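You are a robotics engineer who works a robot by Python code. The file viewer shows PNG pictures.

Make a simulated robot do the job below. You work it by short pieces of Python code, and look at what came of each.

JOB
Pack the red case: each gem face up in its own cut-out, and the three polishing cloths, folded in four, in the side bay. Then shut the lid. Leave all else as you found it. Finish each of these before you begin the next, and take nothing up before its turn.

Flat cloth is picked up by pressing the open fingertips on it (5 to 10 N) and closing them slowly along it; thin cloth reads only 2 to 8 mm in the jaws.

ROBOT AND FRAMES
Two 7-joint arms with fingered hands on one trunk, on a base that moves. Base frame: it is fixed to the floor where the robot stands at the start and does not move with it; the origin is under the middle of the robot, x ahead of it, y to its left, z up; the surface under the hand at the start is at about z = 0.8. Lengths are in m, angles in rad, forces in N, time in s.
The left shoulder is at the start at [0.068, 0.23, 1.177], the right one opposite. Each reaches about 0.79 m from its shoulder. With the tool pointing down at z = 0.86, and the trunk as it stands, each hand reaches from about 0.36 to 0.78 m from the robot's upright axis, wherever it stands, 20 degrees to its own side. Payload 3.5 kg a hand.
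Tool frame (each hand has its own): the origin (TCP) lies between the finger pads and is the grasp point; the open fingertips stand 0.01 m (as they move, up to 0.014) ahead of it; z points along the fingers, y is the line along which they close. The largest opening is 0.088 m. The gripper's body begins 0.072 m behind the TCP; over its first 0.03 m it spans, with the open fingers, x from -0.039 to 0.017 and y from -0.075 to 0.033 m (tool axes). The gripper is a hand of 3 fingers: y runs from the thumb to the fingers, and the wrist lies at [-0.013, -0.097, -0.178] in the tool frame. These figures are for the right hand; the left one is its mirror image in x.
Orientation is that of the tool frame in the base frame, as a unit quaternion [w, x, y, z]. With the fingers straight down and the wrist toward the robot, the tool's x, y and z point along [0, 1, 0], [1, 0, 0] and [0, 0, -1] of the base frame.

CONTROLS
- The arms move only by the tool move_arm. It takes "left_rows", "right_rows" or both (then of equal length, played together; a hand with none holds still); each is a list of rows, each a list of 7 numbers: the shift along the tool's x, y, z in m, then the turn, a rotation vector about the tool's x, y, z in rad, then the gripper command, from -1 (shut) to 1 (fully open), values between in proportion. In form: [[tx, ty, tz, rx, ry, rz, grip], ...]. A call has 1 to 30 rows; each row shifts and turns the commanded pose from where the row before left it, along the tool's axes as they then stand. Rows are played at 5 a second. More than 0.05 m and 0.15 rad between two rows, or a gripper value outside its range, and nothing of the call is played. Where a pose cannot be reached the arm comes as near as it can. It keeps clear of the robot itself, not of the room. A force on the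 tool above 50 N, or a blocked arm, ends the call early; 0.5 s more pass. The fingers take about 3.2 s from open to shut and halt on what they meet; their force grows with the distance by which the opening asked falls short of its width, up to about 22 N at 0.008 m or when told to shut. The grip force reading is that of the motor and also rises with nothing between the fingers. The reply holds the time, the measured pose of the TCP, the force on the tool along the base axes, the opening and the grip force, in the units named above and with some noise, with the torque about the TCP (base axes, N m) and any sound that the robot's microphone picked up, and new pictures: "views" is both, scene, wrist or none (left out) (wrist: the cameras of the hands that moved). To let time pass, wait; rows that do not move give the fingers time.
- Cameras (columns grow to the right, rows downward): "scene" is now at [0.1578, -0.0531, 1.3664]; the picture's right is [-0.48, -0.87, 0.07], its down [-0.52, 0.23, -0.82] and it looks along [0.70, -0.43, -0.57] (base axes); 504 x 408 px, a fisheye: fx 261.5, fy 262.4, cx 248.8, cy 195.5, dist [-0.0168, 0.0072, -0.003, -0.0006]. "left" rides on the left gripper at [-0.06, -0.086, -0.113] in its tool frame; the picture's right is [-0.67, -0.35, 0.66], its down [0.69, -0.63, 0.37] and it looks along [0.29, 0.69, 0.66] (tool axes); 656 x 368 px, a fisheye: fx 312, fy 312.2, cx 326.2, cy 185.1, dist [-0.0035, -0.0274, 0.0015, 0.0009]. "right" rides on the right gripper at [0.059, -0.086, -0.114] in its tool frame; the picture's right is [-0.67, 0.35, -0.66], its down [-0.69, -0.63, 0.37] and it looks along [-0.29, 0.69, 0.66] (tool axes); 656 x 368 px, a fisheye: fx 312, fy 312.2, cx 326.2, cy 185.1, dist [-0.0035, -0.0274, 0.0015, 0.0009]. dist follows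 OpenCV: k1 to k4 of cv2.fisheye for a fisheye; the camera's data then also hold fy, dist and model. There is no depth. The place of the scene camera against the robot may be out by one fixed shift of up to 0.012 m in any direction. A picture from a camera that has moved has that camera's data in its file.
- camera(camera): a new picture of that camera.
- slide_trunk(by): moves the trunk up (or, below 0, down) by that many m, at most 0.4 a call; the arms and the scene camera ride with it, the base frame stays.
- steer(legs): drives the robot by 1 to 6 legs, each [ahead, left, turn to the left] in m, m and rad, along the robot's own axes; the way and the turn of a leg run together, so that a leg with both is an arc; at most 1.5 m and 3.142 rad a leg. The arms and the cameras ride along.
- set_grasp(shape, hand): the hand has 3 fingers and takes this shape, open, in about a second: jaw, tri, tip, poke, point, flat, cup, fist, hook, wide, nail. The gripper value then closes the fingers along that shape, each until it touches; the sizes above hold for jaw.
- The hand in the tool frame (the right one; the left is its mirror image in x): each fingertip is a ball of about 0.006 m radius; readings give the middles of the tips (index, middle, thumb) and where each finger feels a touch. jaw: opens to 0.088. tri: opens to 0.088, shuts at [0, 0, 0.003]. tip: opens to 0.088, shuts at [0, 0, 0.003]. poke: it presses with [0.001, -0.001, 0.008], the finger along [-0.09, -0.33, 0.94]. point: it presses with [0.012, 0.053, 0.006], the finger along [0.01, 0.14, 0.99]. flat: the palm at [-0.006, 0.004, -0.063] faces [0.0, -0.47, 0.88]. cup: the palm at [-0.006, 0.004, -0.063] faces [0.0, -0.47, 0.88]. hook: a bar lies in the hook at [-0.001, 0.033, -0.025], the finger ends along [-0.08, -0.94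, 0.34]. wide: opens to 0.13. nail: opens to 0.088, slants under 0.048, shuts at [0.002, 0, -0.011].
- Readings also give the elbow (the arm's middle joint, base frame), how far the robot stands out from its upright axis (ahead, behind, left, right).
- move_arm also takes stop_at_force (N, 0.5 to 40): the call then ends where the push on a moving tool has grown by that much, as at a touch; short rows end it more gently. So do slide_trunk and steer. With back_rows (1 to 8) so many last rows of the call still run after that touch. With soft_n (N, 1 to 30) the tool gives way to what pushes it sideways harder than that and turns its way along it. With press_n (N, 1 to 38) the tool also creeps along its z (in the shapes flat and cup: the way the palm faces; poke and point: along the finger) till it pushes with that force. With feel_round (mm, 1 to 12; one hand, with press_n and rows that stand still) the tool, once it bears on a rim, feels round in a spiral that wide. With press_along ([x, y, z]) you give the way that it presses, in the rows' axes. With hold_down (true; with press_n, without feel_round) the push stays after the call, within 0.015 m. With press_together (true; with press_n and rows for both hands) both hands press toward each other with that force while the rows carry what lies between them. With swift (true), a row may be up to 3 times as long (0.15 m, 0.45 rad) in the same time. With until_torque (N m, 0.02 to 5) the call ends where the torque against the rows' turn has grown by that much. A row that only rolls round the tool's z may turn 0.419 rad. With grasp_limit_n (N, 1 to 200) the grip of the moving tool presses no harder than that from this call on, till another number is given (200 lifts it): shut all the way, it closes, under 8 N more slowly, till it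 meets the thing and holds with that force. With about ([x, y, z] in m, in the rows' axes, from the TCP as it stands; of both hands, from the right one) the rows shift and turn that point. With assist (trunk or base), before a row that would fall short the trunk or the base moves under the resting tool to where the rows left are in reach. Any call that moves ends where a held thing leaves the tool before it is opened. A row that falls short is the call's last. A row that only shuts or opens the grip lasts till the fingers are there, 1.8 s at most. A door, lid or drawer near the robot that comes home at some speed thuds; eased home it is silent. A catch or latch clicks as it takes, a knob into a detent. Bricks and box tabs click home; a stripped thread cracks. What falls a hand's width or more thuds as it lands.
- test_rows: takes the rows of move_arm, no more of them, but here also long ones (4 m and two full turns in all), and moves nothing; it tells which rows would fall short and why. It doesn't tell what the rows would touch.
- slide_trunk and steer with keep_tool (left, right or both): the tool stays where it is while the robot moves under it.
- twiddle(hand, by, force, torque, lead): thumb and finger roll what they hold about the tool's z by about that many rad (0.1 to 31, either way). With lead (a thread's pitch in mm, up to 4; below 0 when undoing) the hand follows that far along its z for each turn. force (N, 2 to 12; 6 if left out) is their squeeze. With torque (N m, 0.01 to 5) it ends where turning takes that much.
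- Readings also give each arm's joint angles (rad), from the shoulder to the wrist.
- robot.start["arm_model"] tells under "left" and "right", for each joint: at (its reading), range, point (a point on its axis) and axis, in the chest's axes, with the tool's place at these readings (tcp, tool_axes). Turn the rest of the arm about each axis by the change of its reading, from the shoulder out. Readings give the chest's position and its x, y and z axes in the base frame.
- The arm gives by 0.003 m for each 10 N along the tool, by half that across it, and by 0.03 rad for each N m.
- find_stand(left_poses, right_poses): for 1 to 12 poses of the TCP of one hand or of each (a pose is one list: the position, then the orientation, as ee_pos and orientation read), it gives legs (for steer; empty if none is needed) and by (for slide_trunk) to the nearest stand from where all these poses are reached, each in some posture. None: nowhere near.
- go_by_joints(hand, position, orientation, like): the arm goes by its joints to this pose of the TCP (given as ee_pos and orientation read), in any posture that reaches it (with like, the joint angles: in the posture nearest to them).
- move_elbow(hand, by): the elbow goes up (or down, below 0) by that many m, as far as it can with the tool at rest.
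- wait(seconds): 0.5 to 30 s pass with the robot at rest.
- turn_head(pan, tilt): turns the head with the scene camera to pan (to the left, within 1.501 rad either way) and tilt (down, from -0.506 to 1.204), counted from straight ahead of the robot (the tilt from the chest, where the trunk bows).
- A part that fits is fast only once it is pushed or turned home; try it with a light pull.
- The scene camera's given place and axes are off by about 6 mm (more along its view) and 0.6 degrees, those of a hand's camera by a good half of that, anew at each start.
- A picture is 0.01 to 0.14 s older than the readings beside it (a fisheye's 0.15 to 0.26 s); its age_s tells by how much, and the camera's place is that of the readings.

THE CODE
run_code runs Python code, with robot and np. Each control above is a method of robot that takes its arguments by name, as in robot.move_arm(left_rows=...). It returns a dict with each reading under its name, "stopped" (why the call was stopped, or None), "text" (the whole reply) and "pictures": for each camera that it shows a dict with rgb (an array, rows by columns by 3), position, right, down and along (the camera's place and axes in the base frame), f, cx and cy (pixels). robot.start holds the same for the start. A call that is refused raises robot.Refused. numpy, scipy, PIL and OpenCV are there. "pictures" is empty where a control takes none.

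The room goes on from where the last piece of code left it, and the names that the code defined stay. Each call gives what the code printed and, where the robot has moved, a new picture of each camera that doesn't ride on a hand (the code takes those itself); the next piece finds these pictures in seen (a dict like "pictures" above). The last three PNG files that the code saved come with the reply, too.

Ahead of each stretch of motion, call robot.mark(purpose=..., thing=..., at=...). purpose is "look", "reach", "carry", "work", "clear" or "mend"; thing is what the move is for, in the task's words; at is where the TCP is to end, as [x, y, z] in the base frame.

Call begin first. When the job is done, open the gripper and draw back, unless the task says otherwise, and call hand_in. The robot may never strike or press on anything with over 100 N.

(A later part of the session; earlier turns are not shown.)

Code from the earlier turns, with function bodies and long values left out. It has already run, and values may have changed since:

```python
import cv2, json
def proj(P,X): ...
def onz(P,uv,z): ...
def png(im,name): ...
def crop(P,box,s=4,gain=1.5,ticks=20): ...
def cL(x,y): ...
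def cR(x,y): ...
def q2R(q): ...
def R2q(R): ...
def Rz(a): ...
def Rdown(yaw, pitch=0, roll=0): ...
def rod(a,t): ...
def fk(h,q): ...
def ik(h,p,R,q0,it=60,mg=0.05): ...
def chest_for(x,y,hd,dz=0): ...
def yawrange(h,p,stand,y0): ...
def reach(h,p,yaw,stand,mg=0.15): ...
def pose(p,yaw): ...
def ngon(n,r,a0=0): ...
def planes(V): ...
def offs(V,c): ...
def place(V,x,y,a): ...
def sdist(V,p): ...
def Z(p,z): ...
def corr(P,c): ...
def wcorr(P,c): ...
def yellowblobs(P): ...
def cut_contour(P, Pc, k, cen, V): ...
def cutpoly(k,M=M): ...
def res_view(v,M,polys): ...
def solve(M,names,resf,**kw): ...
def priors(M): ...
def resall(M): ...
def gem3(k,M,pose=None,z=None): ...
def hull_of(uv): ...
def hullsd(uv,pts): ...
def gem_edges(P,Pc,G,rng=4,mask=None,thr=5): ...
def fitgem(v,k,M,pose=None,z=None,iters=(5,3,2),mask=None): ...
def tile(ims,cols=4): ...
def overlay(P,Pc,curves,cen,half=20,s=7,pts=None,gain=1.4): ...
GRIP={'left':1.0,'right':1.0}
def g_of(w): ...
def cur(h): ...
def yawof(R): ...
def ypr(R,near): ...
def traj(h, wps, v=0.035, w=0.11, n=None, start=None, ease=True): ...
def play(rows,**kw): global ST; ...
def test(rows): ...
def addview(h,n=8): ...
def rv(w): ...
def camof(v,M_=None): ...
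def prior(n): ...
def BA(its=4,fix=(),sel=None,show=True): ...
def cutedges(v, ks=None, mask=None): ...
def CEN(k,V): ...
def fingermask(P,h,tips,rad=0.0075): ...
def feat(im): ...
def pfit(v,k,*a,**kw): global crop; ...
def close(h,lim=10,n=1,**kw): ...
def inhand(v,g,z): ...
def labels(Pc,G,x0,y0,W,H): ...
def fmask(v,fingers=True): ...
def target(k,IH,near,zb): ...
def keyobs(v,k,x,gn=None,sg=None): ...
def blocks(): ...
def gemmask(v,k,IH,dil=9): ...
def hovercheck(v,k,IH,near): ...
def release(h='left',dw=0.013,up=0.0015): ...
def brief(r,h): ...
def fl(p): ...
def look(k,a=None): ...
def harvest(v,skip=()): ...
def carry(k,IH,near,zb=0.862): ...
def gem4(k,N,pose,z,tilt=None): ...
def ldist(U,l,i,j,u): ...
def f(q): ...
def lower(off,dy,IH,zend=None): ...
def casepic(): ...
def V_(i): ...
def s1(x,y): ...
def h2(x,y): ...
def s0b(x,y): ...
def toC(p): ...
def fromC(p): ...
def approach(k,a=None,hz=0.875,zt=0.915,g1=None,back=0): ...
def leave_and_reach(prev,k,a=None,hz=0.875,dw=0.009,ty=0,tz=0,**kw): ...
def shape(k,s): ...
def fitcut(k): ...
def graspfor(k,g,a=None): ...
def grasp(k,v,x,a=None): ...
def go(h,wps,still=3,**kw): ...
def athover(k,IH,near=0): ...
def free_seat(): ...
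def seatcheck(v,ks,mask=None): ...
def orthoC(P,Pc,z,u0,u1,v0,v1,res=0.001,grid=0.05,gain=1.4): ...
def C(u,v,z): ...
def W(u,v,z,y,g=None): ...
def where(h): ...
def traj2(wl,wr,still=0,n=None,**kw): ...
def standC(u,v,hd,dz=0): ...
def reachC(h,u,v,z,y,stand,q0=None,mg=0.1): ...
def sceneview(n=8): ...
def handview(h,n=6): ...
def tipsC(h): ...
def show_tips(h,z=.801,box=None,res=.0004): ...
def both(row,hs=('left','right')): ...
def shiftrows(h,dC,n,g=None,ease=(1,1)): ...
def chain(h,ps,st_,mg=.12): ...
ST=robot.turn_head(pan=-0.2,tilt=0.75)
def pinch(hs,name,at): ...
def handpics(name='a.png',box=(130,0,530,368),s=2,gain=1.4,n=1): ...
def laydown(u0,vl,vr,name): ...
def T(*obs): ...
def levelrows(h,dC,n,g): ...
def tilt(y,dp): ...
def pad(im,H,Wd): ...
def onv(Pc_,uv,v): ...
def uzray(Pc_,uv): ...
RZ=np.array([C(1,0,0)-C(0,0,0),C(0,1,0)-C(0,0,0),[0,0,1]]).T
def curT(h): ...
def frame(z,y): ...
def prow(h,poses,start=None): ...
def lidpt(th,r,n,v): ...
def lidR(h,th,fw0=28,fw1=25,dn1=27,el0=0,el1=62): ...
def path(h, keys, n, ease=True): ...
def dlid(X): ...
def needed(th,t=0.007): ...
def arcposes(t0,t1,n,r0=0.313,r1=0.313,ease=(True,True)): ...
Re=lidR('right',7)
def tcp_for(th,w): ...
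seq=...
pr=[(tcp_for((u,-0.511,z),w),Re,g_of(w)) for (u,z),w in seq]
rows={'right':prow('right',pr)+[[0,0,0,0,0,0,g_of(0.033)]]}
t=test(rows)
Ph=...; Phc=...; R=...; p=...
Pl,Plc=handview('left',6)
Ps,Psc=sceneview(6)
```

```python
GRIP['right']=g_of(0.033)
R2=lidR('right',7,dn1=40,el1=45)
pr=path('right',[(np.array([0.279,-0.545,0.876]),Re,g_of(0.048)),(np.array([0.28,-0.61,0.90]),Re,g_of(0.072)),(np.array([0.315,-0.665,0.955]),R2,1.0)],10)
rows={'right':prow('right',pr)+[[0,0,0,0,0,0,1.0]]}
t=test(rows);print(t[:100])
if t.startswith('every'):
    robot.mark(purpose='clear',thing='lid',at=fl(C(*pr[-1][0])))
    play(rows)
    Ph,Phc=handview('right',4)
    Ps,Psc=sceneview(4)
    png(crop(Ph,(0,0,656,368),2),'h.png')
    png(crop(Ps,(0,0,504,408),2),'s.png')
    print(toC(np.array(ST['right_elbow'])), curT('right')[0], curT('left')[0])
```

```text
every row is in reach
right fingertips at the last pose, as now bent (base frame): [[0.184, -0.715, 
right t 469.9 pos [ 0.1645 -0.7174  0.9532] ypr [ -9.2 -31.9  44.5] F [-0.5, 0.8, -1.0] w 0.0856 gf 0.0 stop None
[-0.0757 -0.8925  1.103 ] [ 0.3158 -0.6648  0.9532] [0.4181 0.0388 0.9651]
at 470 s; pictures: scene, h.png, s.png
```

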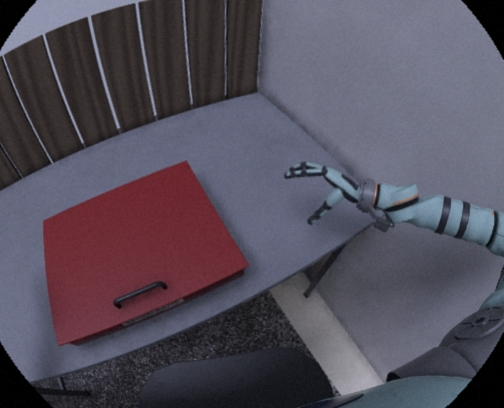

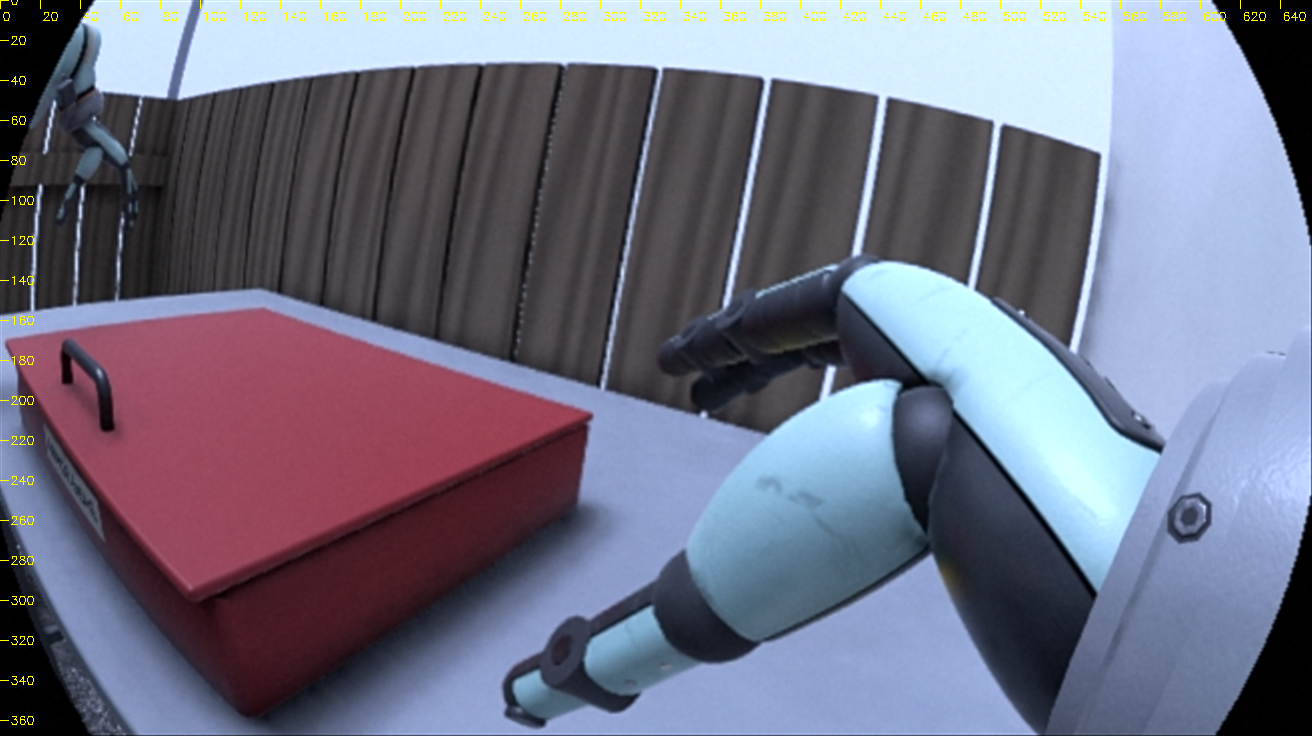

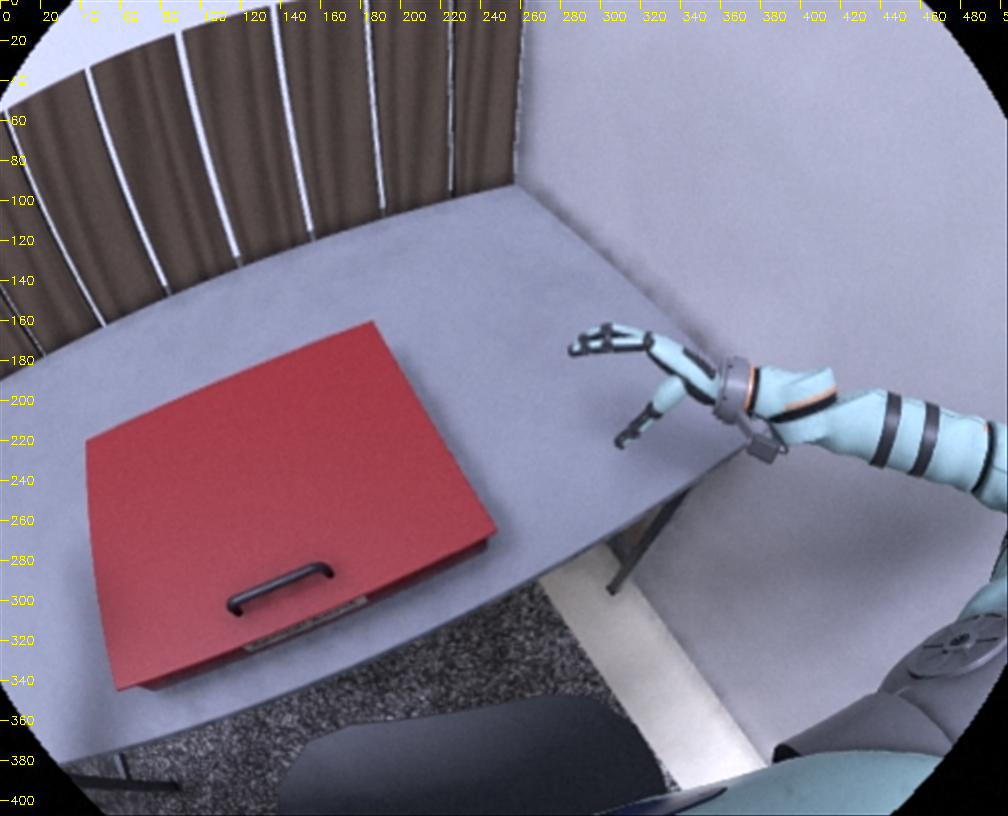

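```python
Ph,Phc=handview('right',10)
# view of the case's right side, flattened: u across, z up
us=np.arange(0.25,0.63,0.00025); zs=np.arange(0.89,0.845,-0.00025)
U,Z=np.meshgrid(us,zs)
X=np.stack([U,np.full_like(U,-0.5305),Z],-1).reshape(-1,3)@RZ.T+C(0,0,0)
try:
    uv=np.array(proj(Phc,X)).reshape(len(zs),len(us),2)
except Exception as e:
    uv=np.array([proj(Phc,x) for x in X]).reshape(len(zs),len(us),2)
im=cv2.remap(np.asarray(Ph['rgb']).astype(np.float32),uv[...,0].astype(np.float32),uv[...,1].astype(np.float32),cv2.INTER_CUBIC)
png(np.clip(im*2.0,0,255).astype(np.uint8),'seam.png')
png(crop(Ph,(80,190,310,320),6,gain=2.0),'h.png')
```

```text
at 470 s; pictures: seam.png, h.png
```

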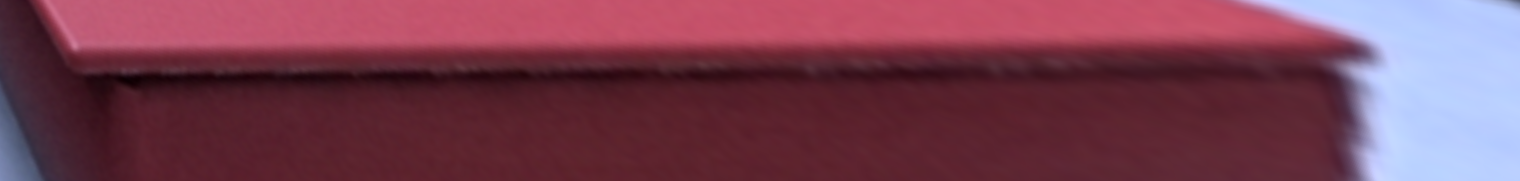

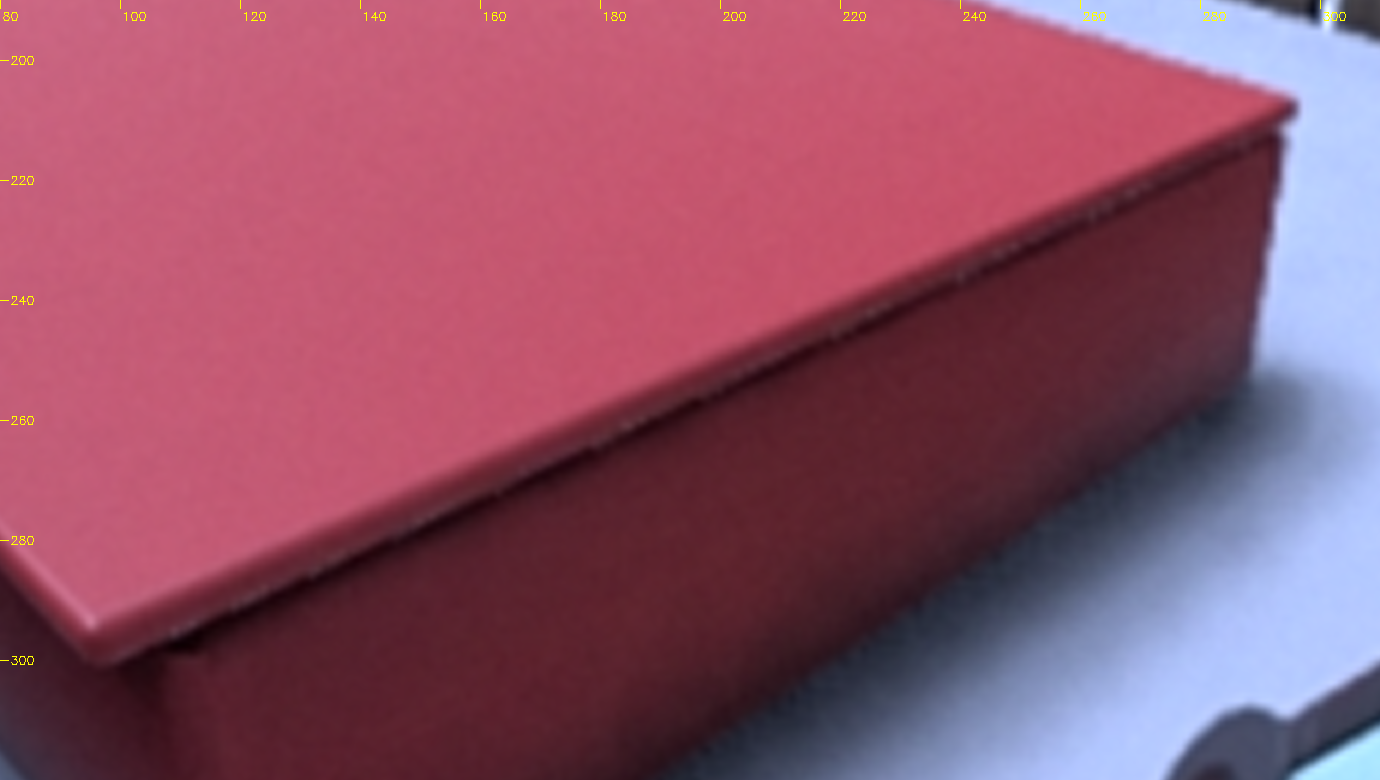

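Request:
hand_in()

```text
Handed in.
```

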